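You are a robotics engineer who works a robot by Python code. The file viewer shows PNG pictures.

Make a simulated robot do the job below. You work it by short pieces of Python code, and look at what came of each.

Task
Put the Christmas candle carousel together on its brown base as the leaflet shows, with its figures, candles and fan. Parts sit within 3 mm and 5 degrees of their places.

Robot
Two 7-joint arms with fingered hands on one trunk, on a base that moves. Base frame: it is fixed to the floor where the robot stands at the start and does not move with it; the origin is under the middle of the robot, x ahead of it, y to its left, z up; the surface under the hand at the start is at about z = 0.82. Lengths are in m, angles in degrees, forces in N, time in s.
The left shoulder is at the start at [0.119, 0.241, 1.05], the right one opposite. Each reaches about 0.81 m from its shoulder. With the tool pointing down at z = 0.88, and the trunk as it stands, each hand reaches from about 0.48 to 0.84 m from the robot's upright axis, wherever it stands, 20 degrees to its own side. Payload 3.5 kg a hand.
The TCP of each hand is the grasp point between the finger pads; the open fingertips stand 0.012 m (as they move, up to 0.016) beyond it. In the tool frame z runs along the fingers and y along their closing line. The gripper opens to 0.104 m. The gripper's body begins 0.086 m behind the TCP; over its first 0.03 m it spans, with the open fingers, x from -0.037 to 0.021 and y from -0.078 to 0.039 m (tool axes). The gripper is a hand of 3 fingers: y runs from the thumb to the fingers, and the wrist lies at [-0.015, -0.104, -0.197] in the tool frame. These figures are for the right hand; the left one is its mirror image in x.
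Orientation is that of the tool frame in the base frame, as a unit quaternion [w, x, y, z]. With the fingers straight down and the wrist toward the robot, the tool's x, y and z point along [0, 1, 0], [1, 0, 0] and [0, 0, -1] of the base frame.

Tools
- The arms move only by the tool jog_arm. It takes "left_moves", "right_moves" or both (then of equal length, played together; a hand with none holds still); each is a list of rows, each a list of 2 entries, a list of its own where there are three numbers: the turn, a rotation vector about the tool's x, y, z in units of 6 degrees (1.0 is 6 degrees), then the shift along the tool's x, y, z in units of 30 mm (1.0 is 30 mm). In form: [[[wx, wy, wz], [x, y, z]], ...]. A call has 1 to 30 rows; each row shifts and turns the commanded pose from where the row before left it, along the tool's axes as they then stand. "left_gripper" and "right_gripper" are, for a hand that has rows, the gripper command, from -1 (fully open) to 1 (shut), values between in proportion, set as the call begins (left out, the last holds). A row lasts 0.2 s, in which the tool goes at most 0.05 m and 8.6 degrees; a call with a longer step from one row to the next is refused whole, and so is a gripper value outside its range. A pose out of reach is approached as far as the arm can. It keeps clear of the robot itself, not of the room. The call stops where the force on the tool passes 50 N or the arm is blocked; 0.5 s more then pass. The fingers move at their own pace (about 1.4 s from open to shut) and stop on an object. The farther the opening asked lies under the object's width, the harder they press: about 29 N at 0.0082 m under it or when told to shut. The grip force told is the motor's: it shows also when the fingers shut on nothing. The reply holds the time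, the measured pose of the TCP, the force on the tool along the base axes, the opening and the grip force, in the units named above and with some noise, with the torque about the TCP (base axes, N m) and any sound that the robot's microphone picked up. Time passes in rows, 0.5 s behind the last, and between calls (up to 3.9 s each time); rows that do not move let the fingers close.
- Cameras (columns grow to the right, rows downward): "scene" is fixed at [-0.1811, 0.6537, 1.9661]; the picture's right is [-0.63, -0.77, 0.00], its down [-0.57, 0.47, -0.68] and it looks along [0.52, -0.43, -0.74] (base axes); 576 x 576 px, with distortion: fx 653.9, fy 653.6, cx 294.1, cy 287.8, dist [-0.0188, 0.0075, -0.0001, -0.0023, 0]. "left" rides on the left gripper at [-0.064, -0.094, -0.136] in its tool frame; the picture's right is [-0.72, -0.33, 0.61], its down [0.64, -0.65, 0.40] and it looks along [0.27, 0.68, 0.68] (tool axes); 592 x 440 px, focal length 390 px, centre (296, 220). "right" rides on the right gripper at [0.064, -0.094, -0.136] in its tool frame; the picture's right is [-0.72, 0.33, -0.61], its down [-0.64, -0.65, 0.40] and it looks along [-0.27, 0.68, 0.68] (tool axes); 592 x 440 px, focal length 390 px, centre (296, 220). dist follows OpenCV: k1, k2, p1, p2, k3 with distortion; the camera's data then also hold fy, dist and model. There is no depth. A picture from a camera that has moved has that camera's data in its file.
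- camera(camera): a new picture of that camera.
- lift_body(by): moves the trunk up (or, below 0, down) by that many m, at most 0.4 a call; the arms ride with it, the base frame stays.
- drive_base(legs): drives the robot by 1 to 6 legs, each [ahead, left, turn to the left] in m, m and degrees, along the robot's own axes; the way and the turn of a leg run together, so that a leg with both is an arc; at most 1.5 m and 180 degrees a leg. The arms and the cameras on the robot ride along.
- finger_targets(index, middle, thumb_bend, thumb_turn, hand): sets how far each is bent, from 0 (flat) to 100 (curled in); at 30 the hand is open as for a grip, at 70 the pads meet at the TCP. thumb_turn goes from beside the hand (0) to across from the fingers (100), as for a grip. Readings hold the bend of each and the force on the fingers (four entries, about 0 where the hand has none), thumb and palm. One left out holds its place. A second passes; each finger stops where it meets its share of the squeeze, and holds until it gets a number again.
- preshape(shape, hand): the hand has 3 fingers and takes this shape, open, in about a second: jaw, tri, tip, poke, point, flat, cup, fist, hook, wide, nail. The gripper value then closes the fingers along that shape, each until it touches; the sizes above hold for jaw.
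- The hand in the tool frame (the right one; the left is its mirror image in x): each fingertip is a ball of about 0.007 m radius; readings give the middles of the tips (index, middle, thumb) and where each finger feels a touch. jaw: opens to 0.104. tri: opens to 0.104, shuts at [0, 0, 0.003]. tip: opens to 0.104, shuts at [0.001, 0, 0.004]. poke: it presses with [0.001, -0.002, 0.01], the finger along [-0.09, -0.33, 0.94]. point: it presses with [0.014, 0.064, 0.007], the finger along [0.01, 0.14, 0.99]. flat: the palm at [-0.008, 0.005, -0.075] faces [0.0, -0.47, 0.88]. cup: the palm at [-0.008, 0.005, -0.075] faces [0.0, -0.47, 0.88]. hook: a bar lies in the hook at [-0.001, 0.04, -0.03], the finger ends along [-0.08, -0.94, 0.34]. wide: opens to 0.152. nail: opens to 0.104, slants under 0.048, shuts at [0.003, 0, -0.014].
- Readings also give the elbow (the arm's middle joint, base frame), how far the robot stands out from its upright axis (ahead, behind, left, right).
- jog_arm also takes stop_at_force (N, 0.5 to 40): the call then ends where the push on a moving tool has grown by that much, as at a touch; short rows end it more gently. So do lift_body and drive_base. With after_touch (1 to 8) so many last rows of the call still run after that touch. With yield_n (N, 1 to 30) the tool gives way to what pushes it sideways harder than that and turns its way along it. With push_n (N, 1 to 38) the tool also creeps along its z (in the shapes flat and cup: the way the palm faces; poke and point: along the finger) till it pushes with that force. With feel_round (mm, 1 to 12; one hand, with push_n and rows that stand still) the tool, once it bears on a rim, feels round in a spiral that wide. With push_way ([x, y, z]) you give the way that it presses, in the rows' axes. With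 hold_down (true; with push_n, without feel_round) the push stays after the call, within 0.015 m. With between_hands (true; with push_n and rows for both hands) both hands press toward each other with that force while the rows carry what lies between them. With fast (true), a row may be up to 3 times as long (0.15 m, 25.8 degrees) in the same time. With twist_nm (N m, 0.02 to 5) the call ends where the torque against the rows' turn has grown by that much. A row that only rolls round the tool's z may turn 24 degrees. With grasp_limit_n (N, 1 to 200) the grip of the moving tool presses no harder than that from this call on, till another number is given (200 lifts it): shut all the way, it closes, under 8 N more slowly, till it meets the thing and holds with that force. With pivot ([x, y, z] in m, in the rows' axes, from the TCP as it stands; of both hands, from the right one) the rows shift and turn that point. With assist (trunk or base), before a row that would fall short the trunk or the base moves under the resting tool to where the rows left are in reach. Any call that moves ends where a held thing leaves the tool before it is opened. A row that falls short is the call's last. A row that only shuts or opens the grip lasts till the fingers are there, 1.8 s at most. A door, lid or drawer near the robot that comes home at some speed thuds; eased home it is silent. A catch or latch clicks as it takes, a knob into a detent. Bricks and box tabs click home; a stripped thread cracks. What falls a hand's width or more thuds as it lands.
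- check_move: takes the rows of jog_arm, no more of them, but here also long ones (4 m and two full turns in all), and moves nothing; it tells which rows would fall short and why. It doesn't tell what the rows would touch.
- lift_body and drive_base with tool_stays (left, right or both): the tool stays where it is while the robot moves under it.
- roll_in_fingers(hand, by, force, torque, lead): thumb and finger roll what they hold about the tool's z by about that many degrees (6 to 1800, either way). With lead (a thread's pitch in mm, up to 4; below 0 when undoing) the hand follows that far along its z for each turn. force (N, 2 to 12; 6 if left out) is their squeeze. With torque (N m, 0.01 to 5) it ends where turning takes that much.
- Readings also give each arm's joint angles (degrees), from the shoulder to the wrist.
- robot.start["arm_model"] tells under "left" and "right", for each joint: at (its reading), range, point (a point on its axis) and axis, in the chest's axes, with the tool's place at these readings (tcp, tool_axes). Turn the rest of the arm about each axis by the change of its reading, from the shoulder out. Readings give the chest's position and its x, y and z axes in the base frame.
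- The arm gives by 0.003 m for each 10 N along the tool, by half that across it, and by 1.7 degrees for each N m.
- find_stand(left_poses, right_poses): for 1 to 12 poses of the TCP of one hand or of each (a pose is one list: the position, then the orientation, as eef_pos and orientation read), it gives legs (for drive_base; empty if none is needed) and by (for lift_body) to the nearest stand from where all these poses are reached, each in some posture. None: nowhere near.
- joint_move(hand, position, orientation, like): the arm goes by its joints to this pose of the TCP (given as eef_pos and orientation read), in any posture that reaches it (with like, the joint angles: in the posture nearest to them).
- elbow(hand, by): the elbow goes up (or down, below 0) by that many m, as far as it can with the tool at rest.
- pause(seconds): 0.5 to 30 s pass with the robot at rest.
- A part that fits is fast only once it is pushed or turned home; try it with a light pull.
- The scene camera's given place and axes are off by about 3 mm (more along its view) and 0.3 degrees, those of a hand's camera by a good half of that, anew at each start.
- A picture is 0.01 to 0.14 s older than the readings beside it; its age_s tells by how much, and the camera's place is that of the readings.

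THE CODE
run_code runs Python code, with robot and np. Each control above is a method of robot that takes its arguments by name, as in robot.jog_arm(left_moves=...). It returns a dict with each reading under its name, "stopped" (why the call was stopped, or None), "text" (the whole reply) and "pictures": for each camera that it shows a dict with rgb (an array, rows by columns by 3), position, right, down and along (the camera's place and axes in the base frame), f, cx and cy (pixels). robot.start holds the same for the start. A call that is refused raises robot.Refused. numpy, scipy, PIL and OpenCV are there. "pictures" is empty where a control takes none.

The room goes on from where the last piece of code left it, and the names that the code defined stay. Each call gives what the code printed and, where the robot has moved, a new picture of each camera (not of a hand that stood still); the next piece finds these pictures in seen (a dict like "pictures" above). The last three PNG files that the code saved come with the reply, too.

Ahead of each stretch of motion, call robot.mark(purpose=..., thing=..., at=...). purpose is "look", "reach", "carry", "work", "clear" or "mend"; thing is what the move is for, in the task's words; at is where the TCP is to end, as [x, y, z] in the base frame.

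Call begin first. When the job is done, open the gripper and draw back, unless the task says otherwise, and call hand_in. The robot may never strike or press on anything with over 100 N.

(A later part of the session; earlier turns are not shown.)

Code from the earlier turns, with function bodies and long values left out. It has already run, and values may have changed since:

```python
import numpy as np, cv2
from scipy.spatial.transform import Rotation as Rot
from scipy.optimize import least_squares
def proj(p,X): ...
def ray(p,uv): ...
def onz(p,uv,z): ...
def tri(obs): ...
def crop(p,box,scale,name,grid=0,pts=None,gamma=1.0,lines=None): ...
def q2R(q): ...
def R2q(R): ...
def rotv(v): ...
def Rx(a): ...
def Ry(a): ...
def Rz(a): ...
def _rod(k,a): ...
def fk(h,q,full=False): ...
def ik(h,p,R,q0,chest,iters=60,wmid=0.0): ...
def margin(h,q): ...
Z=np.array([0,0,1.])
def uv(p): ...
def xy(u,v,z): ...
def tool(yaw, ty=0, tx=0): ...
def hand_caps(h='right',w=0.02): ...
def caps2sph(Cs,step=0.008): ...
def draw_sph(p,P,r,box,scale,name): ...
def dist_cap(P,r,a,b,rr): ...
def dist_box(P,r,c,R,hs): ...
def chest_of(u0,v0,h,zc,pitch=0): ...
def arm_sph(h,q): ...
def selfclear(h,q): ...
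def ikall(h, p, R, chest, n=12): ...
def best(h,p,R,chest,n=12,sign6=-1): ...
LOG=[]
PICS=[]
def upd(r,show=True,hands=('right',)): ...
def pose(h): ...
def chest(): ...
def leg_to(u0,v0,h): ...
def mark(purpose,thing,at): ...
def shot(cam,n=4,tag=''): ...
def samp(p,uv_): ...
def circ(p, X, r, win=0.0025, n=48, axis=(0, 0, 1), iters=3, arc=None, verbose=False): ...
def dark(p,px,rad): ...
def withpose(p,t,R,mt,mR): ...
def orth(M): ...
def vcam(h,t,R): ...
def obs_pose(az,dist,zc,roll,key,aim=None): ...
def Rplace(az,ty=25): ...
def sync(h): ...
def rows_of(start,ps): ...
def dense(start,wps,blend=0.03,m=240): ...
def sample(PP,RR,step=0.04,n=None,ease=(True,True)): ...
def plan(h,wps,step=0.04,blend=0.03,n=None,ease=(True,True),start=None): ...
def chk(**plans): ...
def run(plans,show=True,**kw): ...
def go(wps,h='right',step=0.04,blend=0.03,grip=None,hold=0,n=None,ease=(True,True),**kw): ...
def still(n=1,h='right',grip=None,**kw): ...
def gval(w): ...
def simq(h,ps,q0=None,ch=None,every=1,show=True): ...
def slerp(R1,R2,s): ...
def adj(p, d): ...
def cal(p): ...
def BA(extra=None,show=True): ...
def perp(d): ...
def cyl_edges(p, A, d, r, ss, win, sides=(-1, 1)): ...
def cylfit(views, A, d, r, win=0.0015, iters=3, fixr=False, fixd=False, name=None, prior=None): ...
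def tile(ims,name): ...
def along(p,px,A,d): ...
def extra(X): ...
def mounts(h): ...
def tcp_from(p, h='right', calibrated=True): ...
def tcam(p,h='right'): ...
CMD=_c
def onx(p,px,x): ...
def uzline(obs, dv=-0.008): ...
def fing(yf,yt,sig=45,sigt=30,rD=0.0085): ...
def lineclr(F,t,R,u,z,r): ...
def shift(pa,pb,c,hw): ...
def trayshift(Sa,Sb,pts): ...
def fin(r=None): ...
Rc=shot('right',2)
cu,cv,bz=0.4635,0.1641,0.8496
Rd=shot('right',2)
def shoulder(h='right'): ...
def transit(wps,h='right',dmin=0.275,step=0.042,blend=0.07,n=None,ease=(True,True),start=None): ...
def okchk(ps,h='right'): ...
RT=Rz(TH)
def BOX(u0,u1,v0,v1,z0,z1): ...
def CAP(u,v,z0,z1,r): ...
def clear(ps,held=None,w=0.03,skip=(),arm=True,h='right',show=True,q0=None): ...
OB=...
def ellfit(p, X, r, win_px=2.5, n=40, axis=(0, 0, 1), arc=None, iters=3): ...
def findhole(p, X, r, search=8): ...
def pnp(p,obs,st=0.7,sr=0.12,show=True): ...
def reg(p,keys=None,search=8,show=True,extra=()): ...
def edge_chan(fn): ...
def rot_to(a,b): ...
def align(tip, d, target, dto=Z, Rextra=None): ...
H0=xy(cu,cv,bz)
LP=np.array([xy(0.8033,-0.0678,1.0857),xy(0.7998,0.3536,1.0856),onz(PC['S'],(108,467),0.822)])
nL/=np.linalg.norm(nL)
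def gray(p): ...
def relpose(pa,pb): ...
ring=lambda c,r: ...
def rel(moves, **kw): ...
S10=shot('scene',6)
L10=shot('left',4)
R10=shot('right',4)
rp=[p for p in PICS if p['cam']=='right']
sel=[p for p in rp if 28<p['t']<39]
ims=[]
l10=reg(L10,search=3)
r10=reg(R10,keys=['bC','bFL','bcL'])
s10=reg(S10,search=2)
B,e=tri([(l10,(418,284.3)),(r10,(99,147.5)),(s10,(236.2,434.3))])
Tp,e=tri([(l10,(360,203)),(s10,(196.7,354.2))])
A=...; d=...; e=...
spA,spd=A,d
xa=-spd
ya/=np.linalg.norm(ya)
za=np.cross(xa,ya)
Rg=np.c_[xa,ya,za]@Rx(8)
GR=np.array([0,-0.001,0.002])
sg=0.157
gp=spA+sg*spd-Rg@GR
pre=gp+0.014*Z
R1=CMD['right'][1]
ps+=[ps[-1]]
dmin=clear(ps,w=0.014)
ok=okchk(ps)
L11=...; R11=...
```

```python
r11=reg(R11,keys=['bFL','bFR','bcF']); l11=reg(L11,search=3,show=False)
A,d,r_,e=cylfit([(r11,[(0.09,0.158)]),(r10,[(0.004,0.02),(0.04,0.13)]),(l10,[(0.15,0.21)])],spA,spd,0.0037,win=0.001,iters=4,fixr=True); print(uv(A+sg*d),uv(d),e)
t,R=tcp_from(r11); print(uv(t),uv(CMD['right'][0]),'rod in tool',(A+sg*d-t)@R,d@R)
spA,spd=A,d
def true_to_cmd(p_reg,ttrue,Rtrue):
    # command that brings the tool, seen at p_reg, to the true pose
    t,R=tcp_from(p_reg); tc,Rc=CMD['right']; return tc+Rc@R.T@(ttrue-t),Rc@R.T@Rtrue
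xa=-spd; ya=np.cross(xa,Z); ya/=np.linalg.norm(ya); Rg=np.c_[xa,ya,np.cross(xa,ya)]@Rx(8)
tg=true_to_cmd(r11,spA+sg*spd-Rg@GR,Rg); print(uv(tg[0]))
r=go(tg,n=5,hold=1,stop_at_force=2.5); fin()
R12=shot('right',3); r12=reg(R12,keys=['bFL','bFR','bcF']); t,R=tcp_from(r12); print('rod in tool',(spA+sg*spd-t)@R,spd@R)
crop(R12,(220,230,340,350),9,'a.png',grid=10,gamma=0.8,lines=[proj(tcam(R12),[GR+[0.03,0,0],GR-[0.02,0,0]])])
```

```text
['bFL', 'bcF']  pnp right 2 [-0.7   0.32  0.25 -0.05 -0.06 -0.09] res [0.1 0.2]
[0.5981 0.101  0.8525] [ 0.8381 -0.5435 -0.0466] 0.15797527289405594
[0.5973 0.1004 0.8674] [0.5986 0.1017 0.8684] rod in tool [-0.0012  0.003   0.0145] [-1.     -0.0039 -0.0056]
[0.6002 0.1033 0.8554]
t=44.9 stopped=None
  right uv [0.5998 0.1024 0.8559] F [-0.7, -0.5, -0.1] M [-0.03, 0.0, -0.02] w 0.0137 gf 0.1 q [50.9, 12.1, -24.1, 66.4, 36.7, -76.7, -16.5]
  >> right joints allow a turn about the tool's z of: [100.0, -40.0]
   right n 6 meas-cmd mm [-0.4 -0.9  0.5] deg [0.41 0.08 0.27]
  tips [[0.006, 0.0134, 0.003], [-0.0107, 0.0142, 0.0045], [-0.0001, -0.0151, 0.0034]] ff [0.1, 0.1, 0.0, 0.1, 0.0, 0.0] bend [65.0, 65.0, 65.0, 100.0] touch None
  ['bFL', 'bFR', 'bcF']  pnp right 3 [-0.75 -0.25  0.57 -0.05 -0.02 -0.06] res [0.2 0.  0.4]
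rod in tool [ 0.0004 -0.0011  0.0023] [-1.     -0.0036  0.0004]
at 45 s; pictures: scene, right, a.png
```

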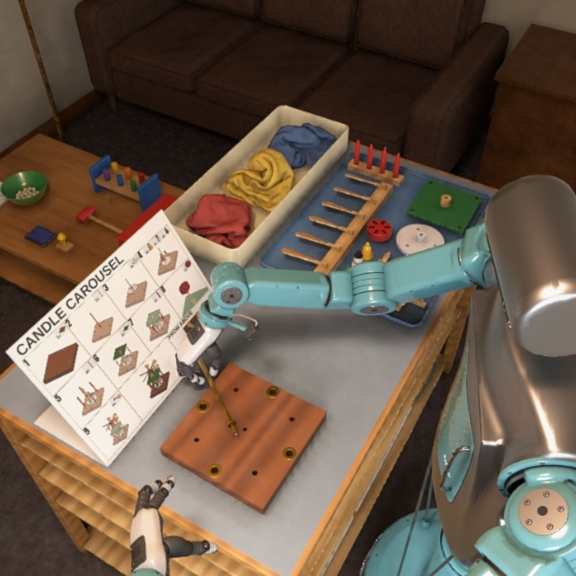

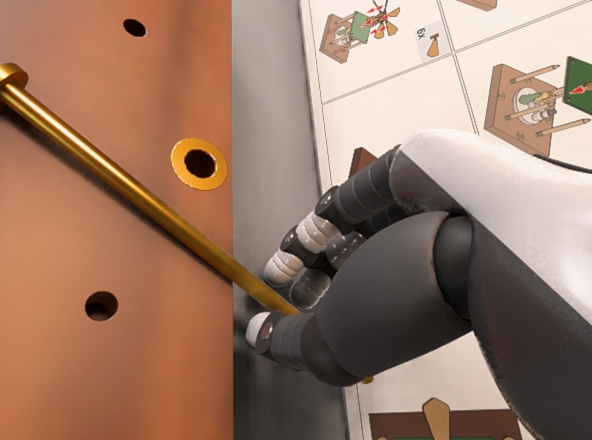

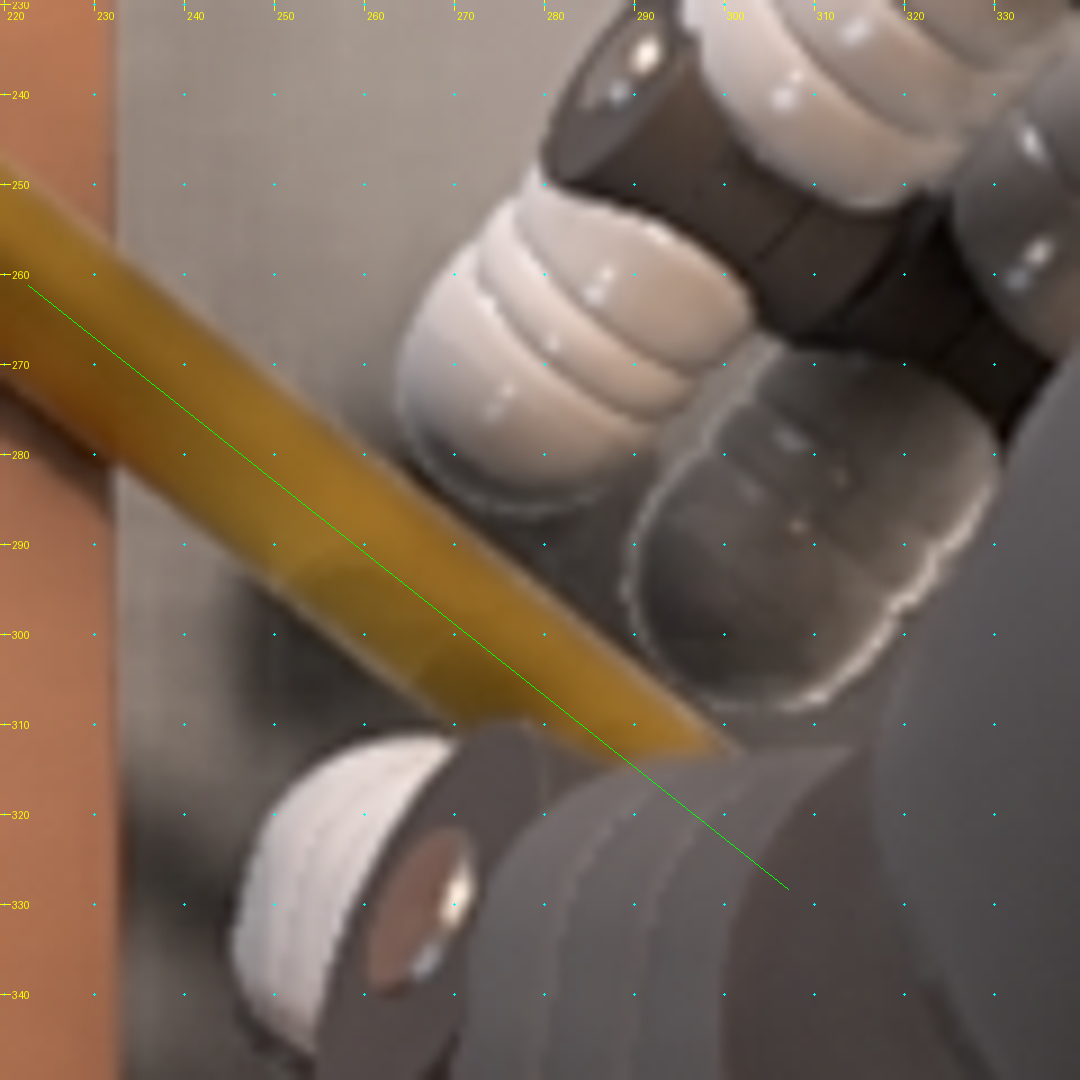

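```python
r=still(1,grip=1.0,grasp_limit_n=9); fin()
R13=shot('right',3)
def rodz(p,cols=(150,200,240),y=-0.001,rad=0.0037,z0=0.002,slope=0.0,rng=(0.012,0.07)):
    # rod axis in the tool frame from the hand camera alone, with y assumed
    T=tcam(p); A0=np.array([0,y,z0]); d0=np.array([1,0,slope]); d0/=np.linalg.norm(d0)
    for it in range(3):
        e,sg_=cyl_edges(T,A0,d0,rad,np.linspace(*rng,30),0.0014); v=ray(T,e)
        def res(x):
            dd=np.array([1,0,x[1]]); dd/=np.linalg.norm(dd); n=np.cross(dd,v); n/=np.linalg.norm(n,axis=1,keepdims=True); return ((n@(T['position']-[0,y,x[0]]))*sg_-rad)*1000
        f=least_squares(res,[A0[2],d0[2]/d0[0]],loss='cauchy',f_scale=0.15,x_scale=[0.001,0.02]); A0=np.array([0,y,f.x[0]]); d0=np.array([1,0,f.x[1]]); d0/=np.linalg.norm(d0)
    return round(f.x[0]*1000,2),round(np.degrees(np.arctan(f.x[1])),2),round(np.median(np.abs(f.fun)),2)
print(rodz(R12),rodz(R13))
crop(R13,(220,230,340,350),9,'a.png',grid=10,gamma=0.8,lines=[proj(tcam(R13),[GR+[0.03,0,0],GR-[0.02,0,0]])])
t0,Q0=tcp_from(r12); Bt=(spA-t0)@Q0; dt=spd@Q0   # bottom and axis in the tool frame
def standup(n=22,hover=0.005,az_end=-10):
    el0=np.arcsin(spd[2]); h0=np.array([spd[0],spd[1],0]); h0/=np.linalg.norm(h0); ax=np.cross(h0,Z)
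    Rv=rotv(ax*(np.pi/2-el0))@Q0; zt=uv(Rv[:,2]); dyaw=az_end-np.degrees(np.arctan2(zt[1],zt[0])); out=[]
    v=np.minimum(np.minimum(1,(np.arange(n)+1)/3),(n-np.arange(n))/4); ss=np.cumsum(v)/v.sum()
    for s in ss:
        el=el0+(np.pi/2-el0)*s; k=np.clip((s-0.3)/0.7,0,1); k=k*k*(3-2*k)
        R=Rz(dyaw*k)@rotv(ax*(el-el0))@Q0
        low=min(0.0255*np.sin(el)-0.009*np.cos(el),-0.0037*np.cos(el)*0.85)
        B=spA+(H0-spA)*k; B[2]=bz-low+0.0002+hover*np.clip((s-0.4)/0.45,0,1)
        out.append(true_to_cmd(r12,B-R@Bt,R))
    return out
ps=standup(); ps+=[ps[-1]]*2; simq('right',ps,every=4); print(okchk(ps)); clear(ps,w=0.007)
print(np.round(rows_of(CMD['right'],ps)[:2],3))
```

```text
t=46.2 stopped=None
  right uv [0.5996 0.1023 0.8556] F [0.2, -0.4, -0.7] M [0.03, 0.0, 0.0] w 0.0028 gf 8.8 q [50.8, 12.1, -24.1, 66.5, 36.7, -76.7, -16.5]
  >> right joints allow a turn about the tool's z of: [100.0, -40.0]
   right n 1 meas-cmd mm [-0.5 -0.6  0. ] deg [0.18 0.1  0.08]
  tips [[0.0062, 0.0084, 0.0041], [-0.0122, 0.0073, 0.0054], [-0.0002, -0.0099, 0.0024]] ff [5.1, 3.5, 0.0, 0.1, 8.6, 0.1] bend [70.0, 69.0, 68.0, 100.0] touch [[0.0053, 0.0029, 0.0035], [-0.0114, 0.0029, 0.0023], [0.0, -0.0052, 0.0016]]
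(np.float64(2.18), np.float64(0.36), np.float64(0.13)) (np.float64(6.17), np.float64(-1.83), np.float64(0.12))
0 [0.6   0.103 0.859] [ 51.  12. -25.  68.  35. -77. -15.] err 0.000 self 0.079 elbow [ 0.36 -0.14  1.02]
4 [0.594 0.107 0.9  ] [ 50.  13. -33.  83.  20. -83.  -7.] err 0.000 self 0.079 elbow [ 0.36 -0.15  1.02]
8 [0.577 0.122 0.946] [ 52.  11. -45.  93.   4. -91.  -4.] err 0.000 self 0.076 elbow [ 0.36 -0.13  1.02]
12 [0.551 0.149 0.984] [ 54.  12. -57. 102.  -8. -92.  -8.] err 0.000 self 0.077 elbow [ 0.36 -0.13  1.02]
16 [0.508 0.165 1.008] [ 53.  16. -71. 113. -23. -88. -11.] err 0.000 self 0.084 elbow [ 0.36 -0.15  1.01]
20 [0.465 0.167 1.013] [ 50.  18. -83. 116. -42. -87. -10.] err 0.000 self 0.085 elbow [ 0.35 -0.16  1.  ]
23 [0.462 0.167 1.013] [ 50.  18. -84. 115. -44. -87. -10.] err 0.000 self 0.084 elbow [ 0.34 -0.16  1.  ]
True
clear: hand-base 6@0, hand-table 24@0, hand-leaflet 41@0, hand-lfing 125@16, arm-table 125@21, arm-posts 128@21
[[[ 0.001 -0.262  0.035]
  [ 0.003 -0.017 -0.126]]

 [[ 0.002 -0.523  0.07 ]
  [ 0.011 -0.032 -0.241]]]
at 46 s; pictures: scene, right, a.png
```

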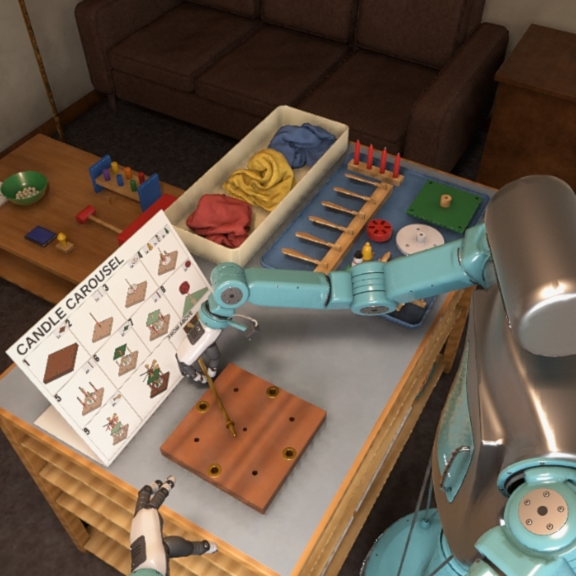

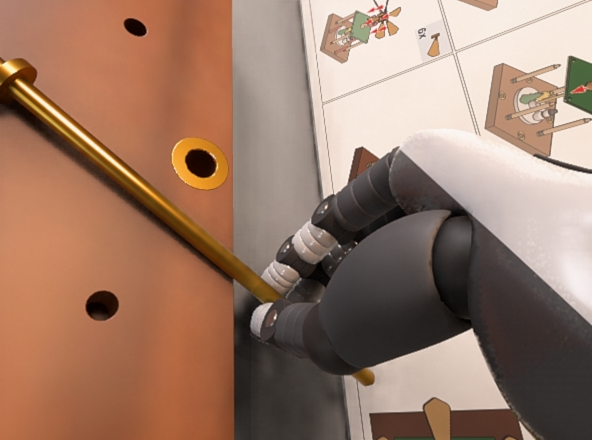

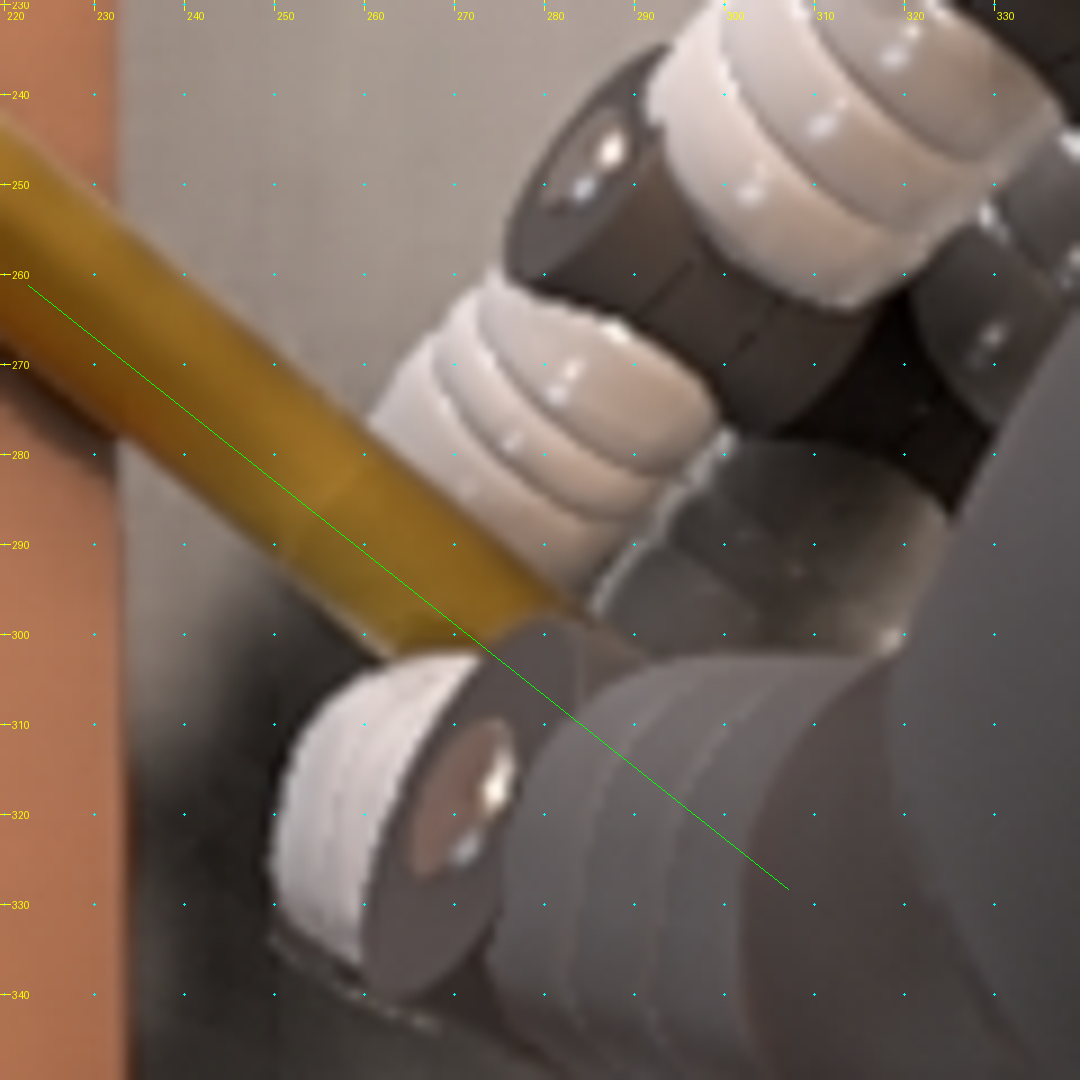

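```python
def rodoff(p,cols=(236,240,244,248,252),y=-0.001):
    # brass band centre in given columns -> tool z (with y assumed)
    T=tcam(p); out=[]
    for col in cols:
        row=298.7+(col-270)*0.79; rr=np.arange(int(row)-26,int(row)+27); c=p['rgb'][rr,col].astype(float); s=(c[:,0]+c[:,1]-2*c[:,2])/(c.sum(1)+20)
        th=0.5*(np.percentile(s,85)+np.percentile(s,10)); w=np.clip((s-th)/0.15+0.5,0,1); vv=(w*rr).sum()/w.sum()
        v=ray(T,(col,vv))[0]; P_=T['position']+v*(y-T['position'][1])/v[1]; out.append((P_[0]*1000,P_[2]*1000,w.sum()))
    return np.mean(out,0).round(2)
print(rodoff(R12),rodoff(R13),rodoff(Rc),rodoff(Rd))
r=upd(robot.pause(seconds=1.5)); fin(); R14=shot('right',3); print(rodoff(R14))
L14=shot('left',4); l14=reg(L14,search=3,show=False); r14=reg(R14,keys=['bFL','bFR','bcF'])
A,d,r_,e=cylfit([(r14,[(0.09,0.148)]),(l14,[(0.004,0.015),(0.045,0.125)])],spA+xy(0.001,0.002,0),spd+0.01*Z,0.0037,win=0.0015,iters=5,fixr=True,name='a.png'); t,R=tcp_from(r14); print(uv(A),uv(d),e,'rod in tool',(A+sg*d-t)@R,d@R)
```

```text
[17.98  2.15 21.52] [19.33  0.19 21.9 ] [16.65  4.06 23.7 ] [15.57  5.62 19.75]
t=47.7 stopped=None
  right uv [0.5997 0.1023 0.8557] F [0.1, 0.5, -0.3] M [0.04, -0.01, -0.02] w 0.002 gf 9.1 q [50.8, 12.1, -24.1, 66.5, 36.7, -76.7, -16.5]
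  tips [[0.0062, 0.0084, 0.0041], [-0.0122, 0.0073, 0.0054], [-0.0002, -0.0099, 0.0024]] ff [5.2, 3.5, 0.0, 0.1, 8.6, 0.0] bend [70.0, 69.0, 68.0, 100.0] touch [[0.0057, 0.0027, 0.0032], [-0.0109, 0.0028, 0.0033], [0.0011, -0.0048, 0.0021]]
[19.19  0.39 21.96]
  ['bFL', 'bcF']  pnp right 2 [-0.67 -0.23  0.52 -0.02 -0.04 -0.1 ] res [0.2 0.5]
[0.4681 0.1893 0.8587] [ 0.8294 -0.5572 -0.0398] 0.15054492179224352 rod in tool [ 0.0007 -0.0003  0.0021] [-0.9998 -0.0216 -0.0042]
at 48 s; pictures: scene, a.png
```

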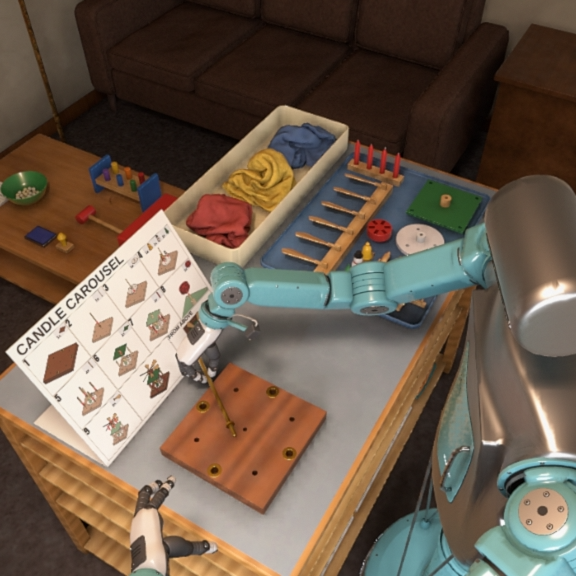

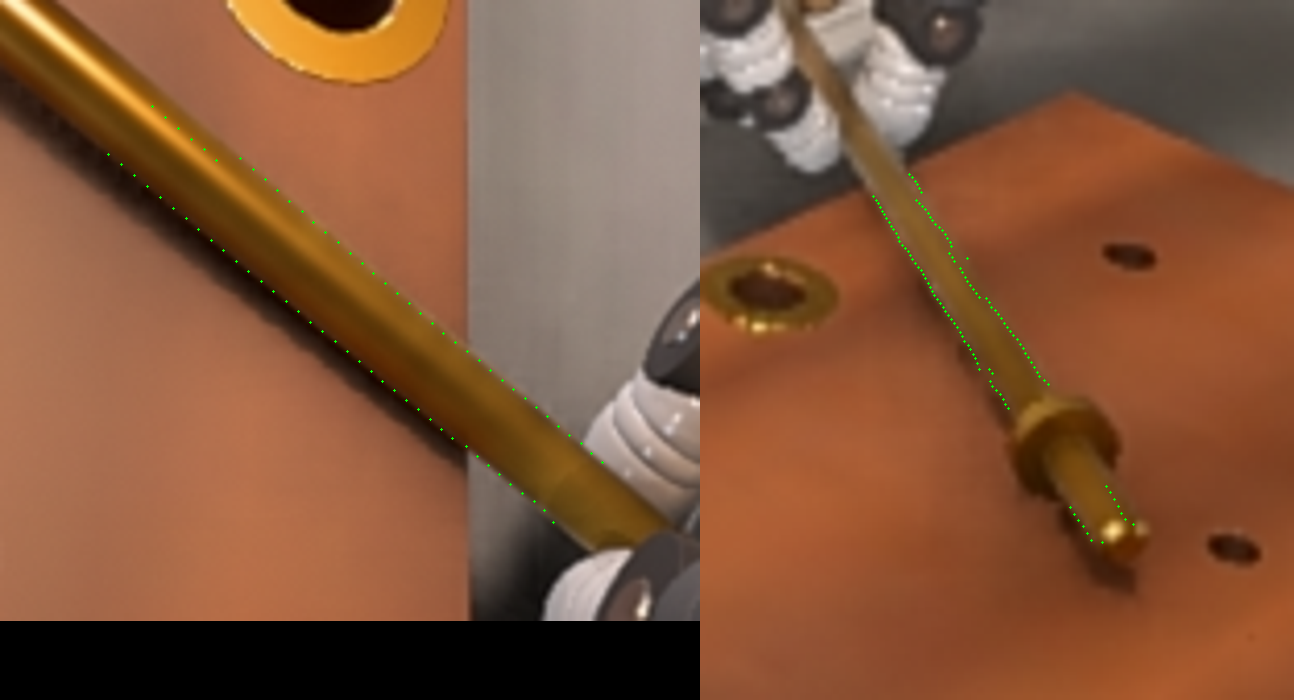

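```python
spA,spd=A,d; r12=r14
t0,Q0=tcp_from(r12); Bt=(spA-t0)@Q0; dt=spd@Q0
ps=standup(n=18,hover=0.004); ps+=[ps[-1]]*3
mark('carry','spindle',ps[-1][0]-0.029*Z)
if okchk(ps):
    r=run({'right':ps}); fin()
    R15=shot('right',3); L15=shot('left',5); S15=shot('scene',4); print(rodoff(R15))
    crop(R15,(0,0,592,440),2,'a.png',grid=20); crop(L15,(400,230,480,310),11,'b.png',grid=10,gamma=0.7)
```

```text
t=52.1 stopped=None
  right uv [0.4608 0.1664 1.012 ] F [0.4, 1.1, -1.6] M [0.01, 0.02, -0.03] w 0.0019 gf 9.2 q [50.3, 17.5, -84.1, 115.2, -42.8, -87.9, -10.4]
  >> right joints allow a turn about the tool's z of: [110.0, -60.0]
   right n 21 meas-cmd mm [-1.6 -0.4 -0.4] deg [ 0.05 -0.18  0.2 ]
  tips [[0.0062, 0.0084, 0.0041], [-0.0106, 0.0073, 0.004], [-0.0002, -0.0099, 0.0024]] ff [5.2, 3.5, 0.0, 0.1, 8.7, 0.0] bend [69.0, 69.0, 68.0, 100.0] touch [[0.006, 0.0032, 0.0036], [-0.0103, 0.0016, 0.0029], [0.0, -0.0048, 0.002]]
[20.04 -0.82 22.65]
at 52 s; pictures: scene, right, a.png, b.png
```

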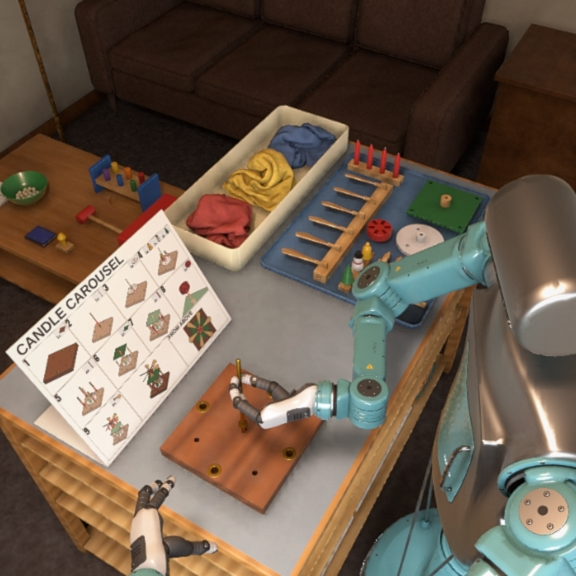

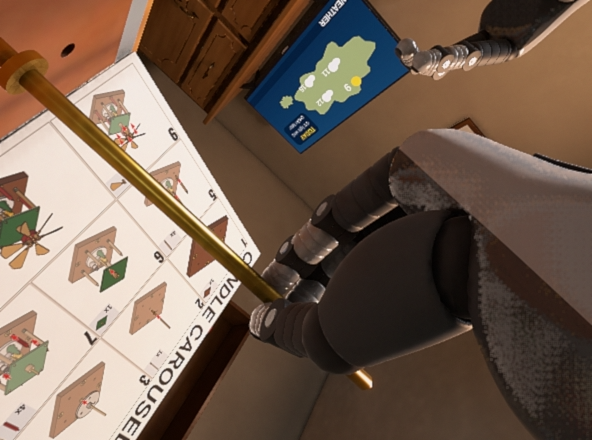

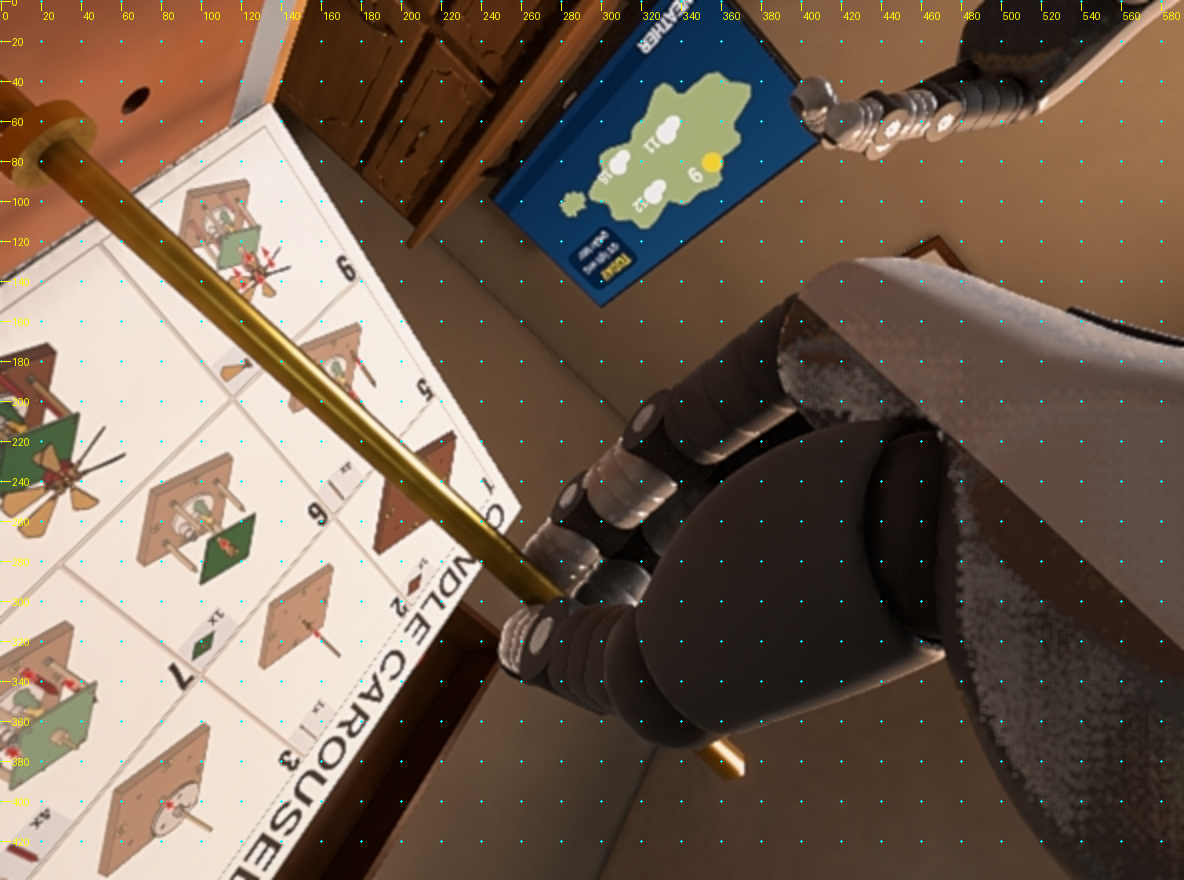

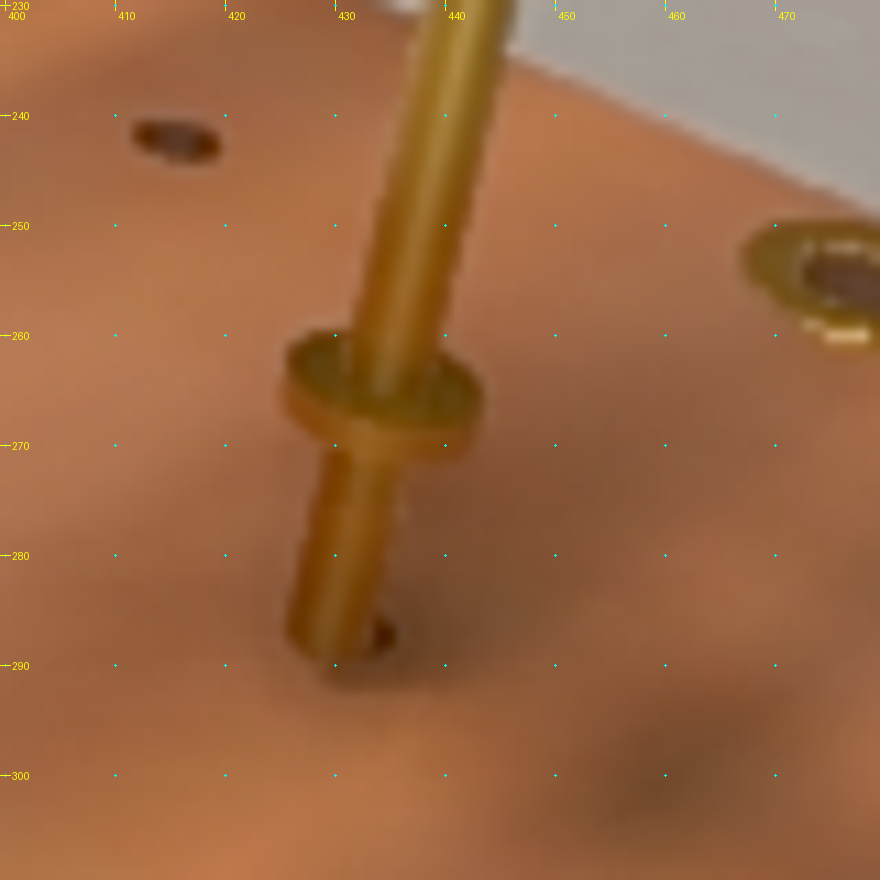

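```python
l15=reg(L15,keys=['bFL','bFR','bNL','bcF','bcL'],search=3); r15=reg(R15,keys=['bFL']); s15=reg(S15,keys=['bFL','bNL','bcF','bcL','bcN'],search=2)
Cl,e=tri([(l15,(434.3,264.3)),(r15,(26.5,74))]); print('collar top',uv(Cl-H0)*1000,e)
Tp,e=tri([(s15,(238.6,360.5)),(r15,(367,384))]); print('top',uv(Tp-H0)*1000,e)
d0=(Tp-Cl)/np.linalg.norm(Tp-Cl)
A,d,r_,e=cylfit([(l15,[(0.003,0.016),(0.036,0.13)]),(r15,[(0.04,0.145),(0.208,0.218)])],Cl-0.0297*d0,d0,0.0038,win=0.0013,iters=5,fixr=True,name='a.png'); print(uv(A-H0)*1000,uv(d),r_,e)
crop(l15,(400,230,480,310),11,'b.png',gamma=0.7,lines=[proj(l15,ring(H0,0.004)),proj(l15,ring(A,0.0032)),proj(l15,ring(A+0.0297*d,0.009))])
```

```text
['bFL', 'bFR', 'bNL', 'bcF', 'bcL']  pnp left 5 [-0.19  0.9   0.18 -0.16 -0.03  0.1 ] res [0.1 0.1 0.1 0.2 0.4]
  ['bFL']  pnp right 1 [-0.33 -0.22 -0.29  0.04 -0.06 -0.  ] res [0.]
  ['bFL', 'bNL', 'bcF', 'bcL', 'bcN']  pnp scene 5 [ 0.01  0.01 -0.    0.   -0.01 -0.03] res [0.1 0.1 0.2 0.1 0.2]
collar top [-0.9299  5.6937 31.2032] [array([0. , 0.2]), array([0.3, 0.6])]
top [ -0.9063  -2.5733 221.5755] [array([ 0.1, -0.2]), array([-0. , -0.9])]
[-1.0323  6.5806  1.5139] [ 0.0079 -0.0402  0.9992] 0.0038 0.0749940196805468
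at 52 s; pictures: a.png, b.png
```

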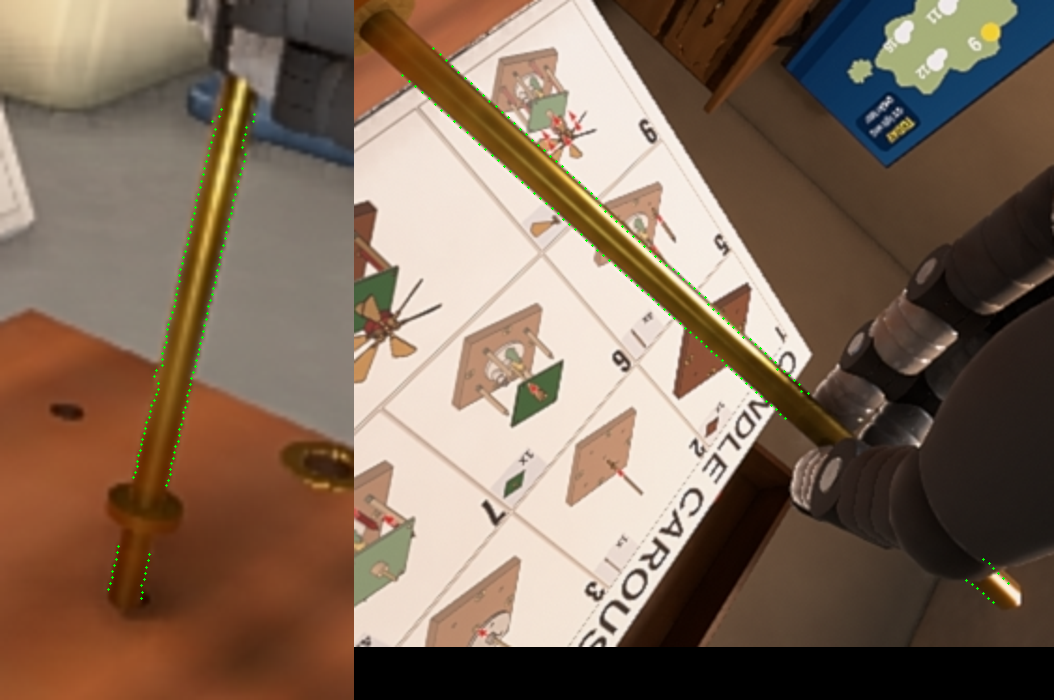

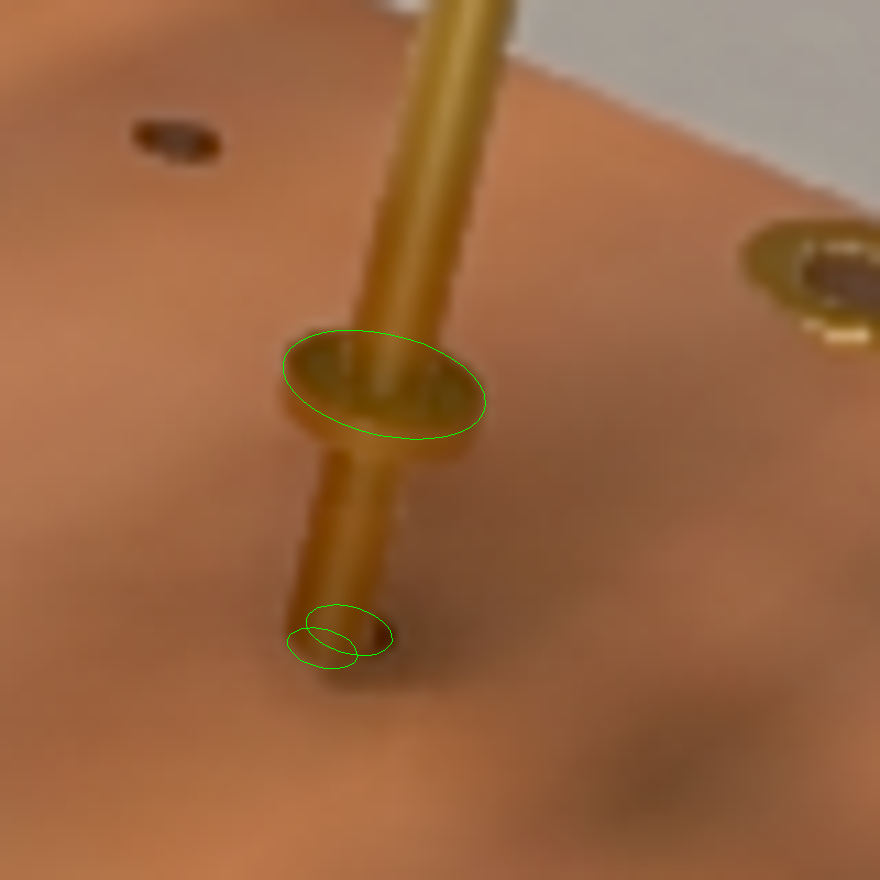

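```python
A=A+0.0007*d
r=go(align(A,d,H0+0.0022*Z),n=3,hold=2); fin()
def meas_sp(A0,d0=Z,lk=('bFL','bFR','bNL','bcF','bcL'),low=0.003):
    R_=shot('right',3); L_=shot('left',5); l=reg(L_,keys=list(lk),search=3,show=False); rr=reg(R_,keys=['bFL'],show=False); print('in hand',rodoff(R_))
    A,d,r_,e=cylfit([(l,[(low,0.017),(0.036,0.13)]),(rr,[(0.04,0.145),(0.208,0.218)])],A0,d0,0.0038,win=0.0013,iters=6,fixr=True,name='a.png'); print(uv(A-H0)*1000,uv(d),round(e,2))
    crop(l,(400,240,470,305),12,'b.png',gamma=0.7,lines=[proj(l,ring(H0,0.004)),proj(l,ring(A,0.0032)),proj(l,ring(A+0.0297*d,0.009))])
    return A,d,l,rr
A,d,l16,r16=meas_sp(H0+0.0022*Z)
```

```text
t=53.2 stopped=None
  right uv [0.4611 0.1662 1.0119] F [-0.4, 0.4, 0.6] M [0.0, -0.01, 0.01] w 0.0019 gf 8.5 q [50.7, 17.4, -84.2, 115.3, -41.6, -88.3, -12.6]
  >> right joints allow a turn about the tool's z of: [120.0, -60.0]
   right n 5 meas-cmd mm [-0.4 -0.3 -0.3] deg [-0.03  0.28 -0.02]
  tips [[0.0062, 0.0084, 0.0041], [-0.0106, 0.0073, 0.004], [-0.0002, -0.0099, 0.0024]] ff [5.4, 3.6, 0.1, 0.0, 9.1, 0.0] bend [70.0, 69.0, 68.0, 100.0] touch [[0.0055, 0.003, 0.0038], [-0.0111, 0.0023, 0.0029], [0.0009, -0.0048, 0.0016]]
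in hand [19.86 -0.57 22.74]
[-1.4498 -2.522   2.2099] [0.0134 0.0143 0.9998] 0.09
at 53 s; pictures: scene, a.png, b.png
```

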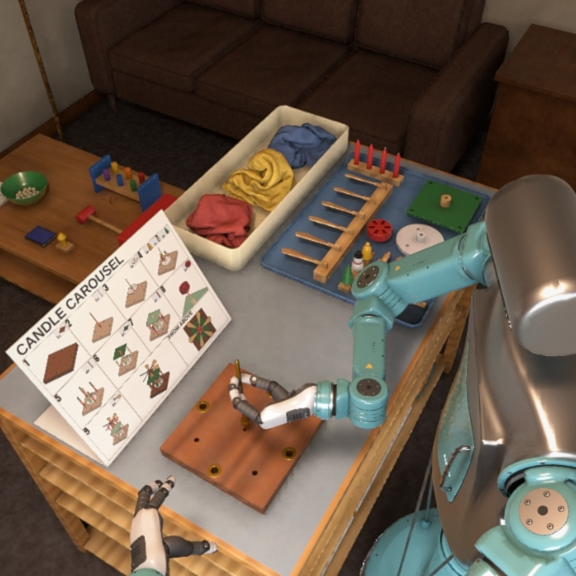

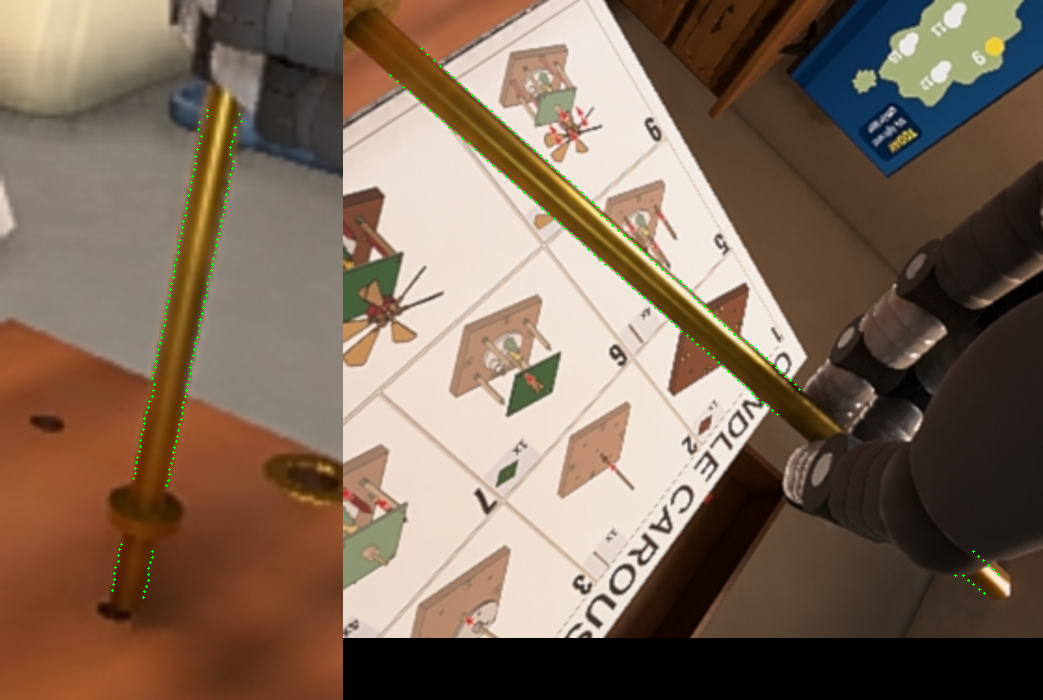

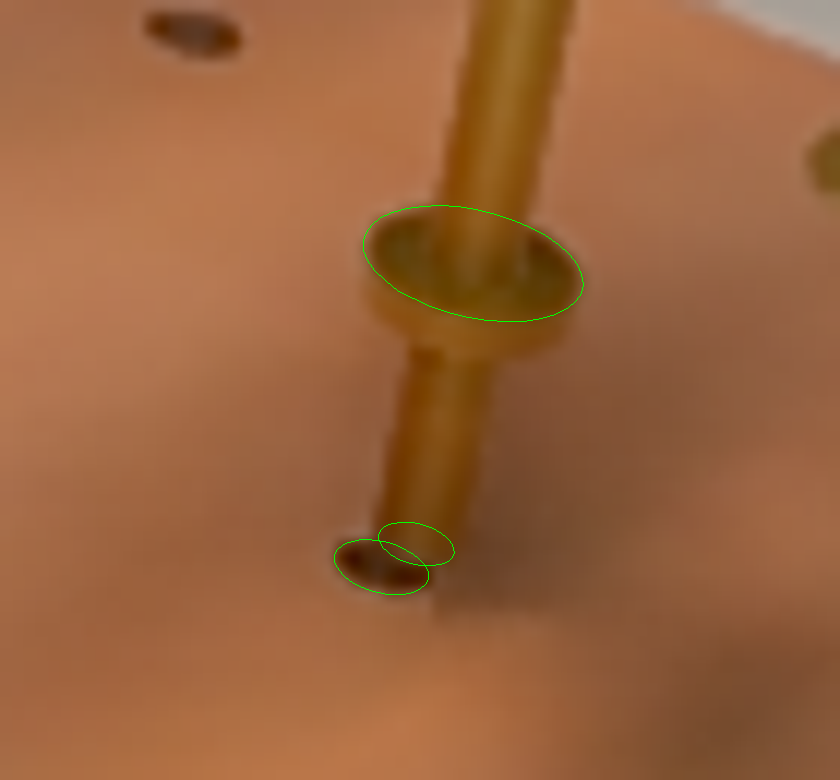

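```python
A15,d15=H0+xy(-1.0323,6.5806,2.2)/1000,xy(0.0079,-0.0402,0.9992)
for A_,d_,p in ((A15,d15,r15),(A,d,r16)):
    t,R=tcp_from(p); print(uv(t),(A_-t)@R,d_@R)
R16=[p for p in PICS if p['cam']=='right'][-1]
print('collar shift px',shift(R15,R16,(27,76),20),'rod end',shift(R15,R16,(364,380),9))
def relpose2(pa,pb):
    ga,gb=gray(pa),gray(pb); m=np.zeros_like(ga); cv2.fillPoly(m,[np.array([(5,160),(50,150),(200,310),(130,435),(5,435)])],255); m2=np.zeros_like(ga); cv2.fillPoly(m2,[np.array([(255,100),(330,15),(390,60),(300,145)])],255)
    obs=[]
    for mm,kind in ((m,0),(m2,1)):
        c=cv2.goodFeaturesToTrack(ga,60,0.02,5,mask=mm).reshape(-1,2); v=ray(pa,c)
        Xs=pa['position']+v*(((LP[0]-pa['position'])@nL)/(v@nL))[:,None] if kind==0 else pa['position']+v*1.9
        c2=proj(pb,Xs).astype(np.float32); c2,s_,_=cv2.calcOpticalFlowPyrLK(ga,gb,c.astype(np.float32),c2,winSize=(13,13),maxLevel=2,flags=cv2.OPTFLOW_USE_INITIAL_FLOW)
        obs+=[(x,p_,0.3) for x,p_,ok in zip(Xs,c2,s_.ravel()) if ok]
    return pnp(pb,obs,3,0.5,show=False)
q=relpose2(r15,r16); t0,Q0=tcp_from(r15); t1,Q1=tcp_from(q); t2,Q2=tcp_from(r16)
print(uv(t1-t0)*1000,uv(np.degrees(Rot.from_matrix(Q1@Q0.T).as_rotvec())),'| by hole',uv(t2-t0)*1000,uv(np.degrees(Rot.from_matrix(Q2@Q0.T).as_rotvec())),'cmd',uv(np.degrees(Rot.from_matrix(rot_to(d15,Z)).as_rotvec())))
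for lg in LOG[-2:]:
    tp,tR=fk('right',lg['right_joint angles']); cR=orth(np.array(lg['chest axes']).T); print(uv(np.array(lg['chest position'])+cR@tp),uv(cR@tR[:,0]))
```

```text
[0.4621 0.165  1.0104] [ 0.1584  0.0097 -0.0001] [-0.9979 -0.0637  0.0119]
[0.4624 0.1645 1.0107] [ 0.1588  0.0074 -0.0006] [-0.9987 -0.0489  0.0159]
collar shift px [-3.9247  1.4319] rod end [ 0.4279 -0.687 ]
[ 0.4962 -0.3311 -0.005 ] [-2.2581 -0.1389 -0.0224] | by hole [ 0.3193 -0.4807  0.304 ] [-2.3275 -0.0609  0.0427] cmd [-2.3038 -0.4527  0.    ]
[0.4613 0.1672 1.0106] [-0.0076 -0.0237 -0.9997]
[0.4614 0.1673 1.0104] [-0.0045 -0.0634 -0.998 ]
at 53 s; pictures: none, as the robot has not moved
```

```python
r=rel([(0.7,1.2,0),(1.45,2.5,-0.6),(1.45,2.5,-0.8),(1.45,2.5,-0.8),(1.45,2.5,-0.8)]); fin()
A,d,l17,r17=meas_sp(H0+0.0015*Z,d); t,R=tcp_from(r17); print(uv(t),(A-t)@R,d@R)
```

```text
t=54.3 stopped=None
  right uv [0.4621 0.17   1.0109] F [0.5, -0.5, -0.6] M [-0.04, 0.0, 0.0] w 0.0019 gf 8.8 q [50.8, 16.9, -84.0, 114.6, -41.5, -88.0, -12.5]
  >> right joints allow a turn about the tool's z of: [120.0, -60.0]
   right n 5 meas-cmd mm [-0.7  1.1 -0.4] deg [ 0.    0.27 -0.01]
  tips [[0.0062, 0.0084, 0.0041], [-0.0106, 0.0073, 0.004], [-0.0002, -0.0099, 0.0024]] ff [5.2, 3.7, 0.0, 0.1, 9.1, 0.0] bend [70.0, 69.0, 68.0, 100.0] touch [[0.0057, 0.0034, 0.003], [-0.0116, 0.0015, 0.0021], [0.0004, -0.0053, 0.002]]
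in hand [19.97 -0.73 22.29]
[-0.4968  1.0787  1.4913] [0.0129 0.0132 0.9998] 0.08
[0.4634 0.1679 1.0103] [ 0.159   0.0074 -0.0007] [-0.9987 -0.0486  0.0152]
at 54 s; pictures: scene, right, a.png, b.png
```

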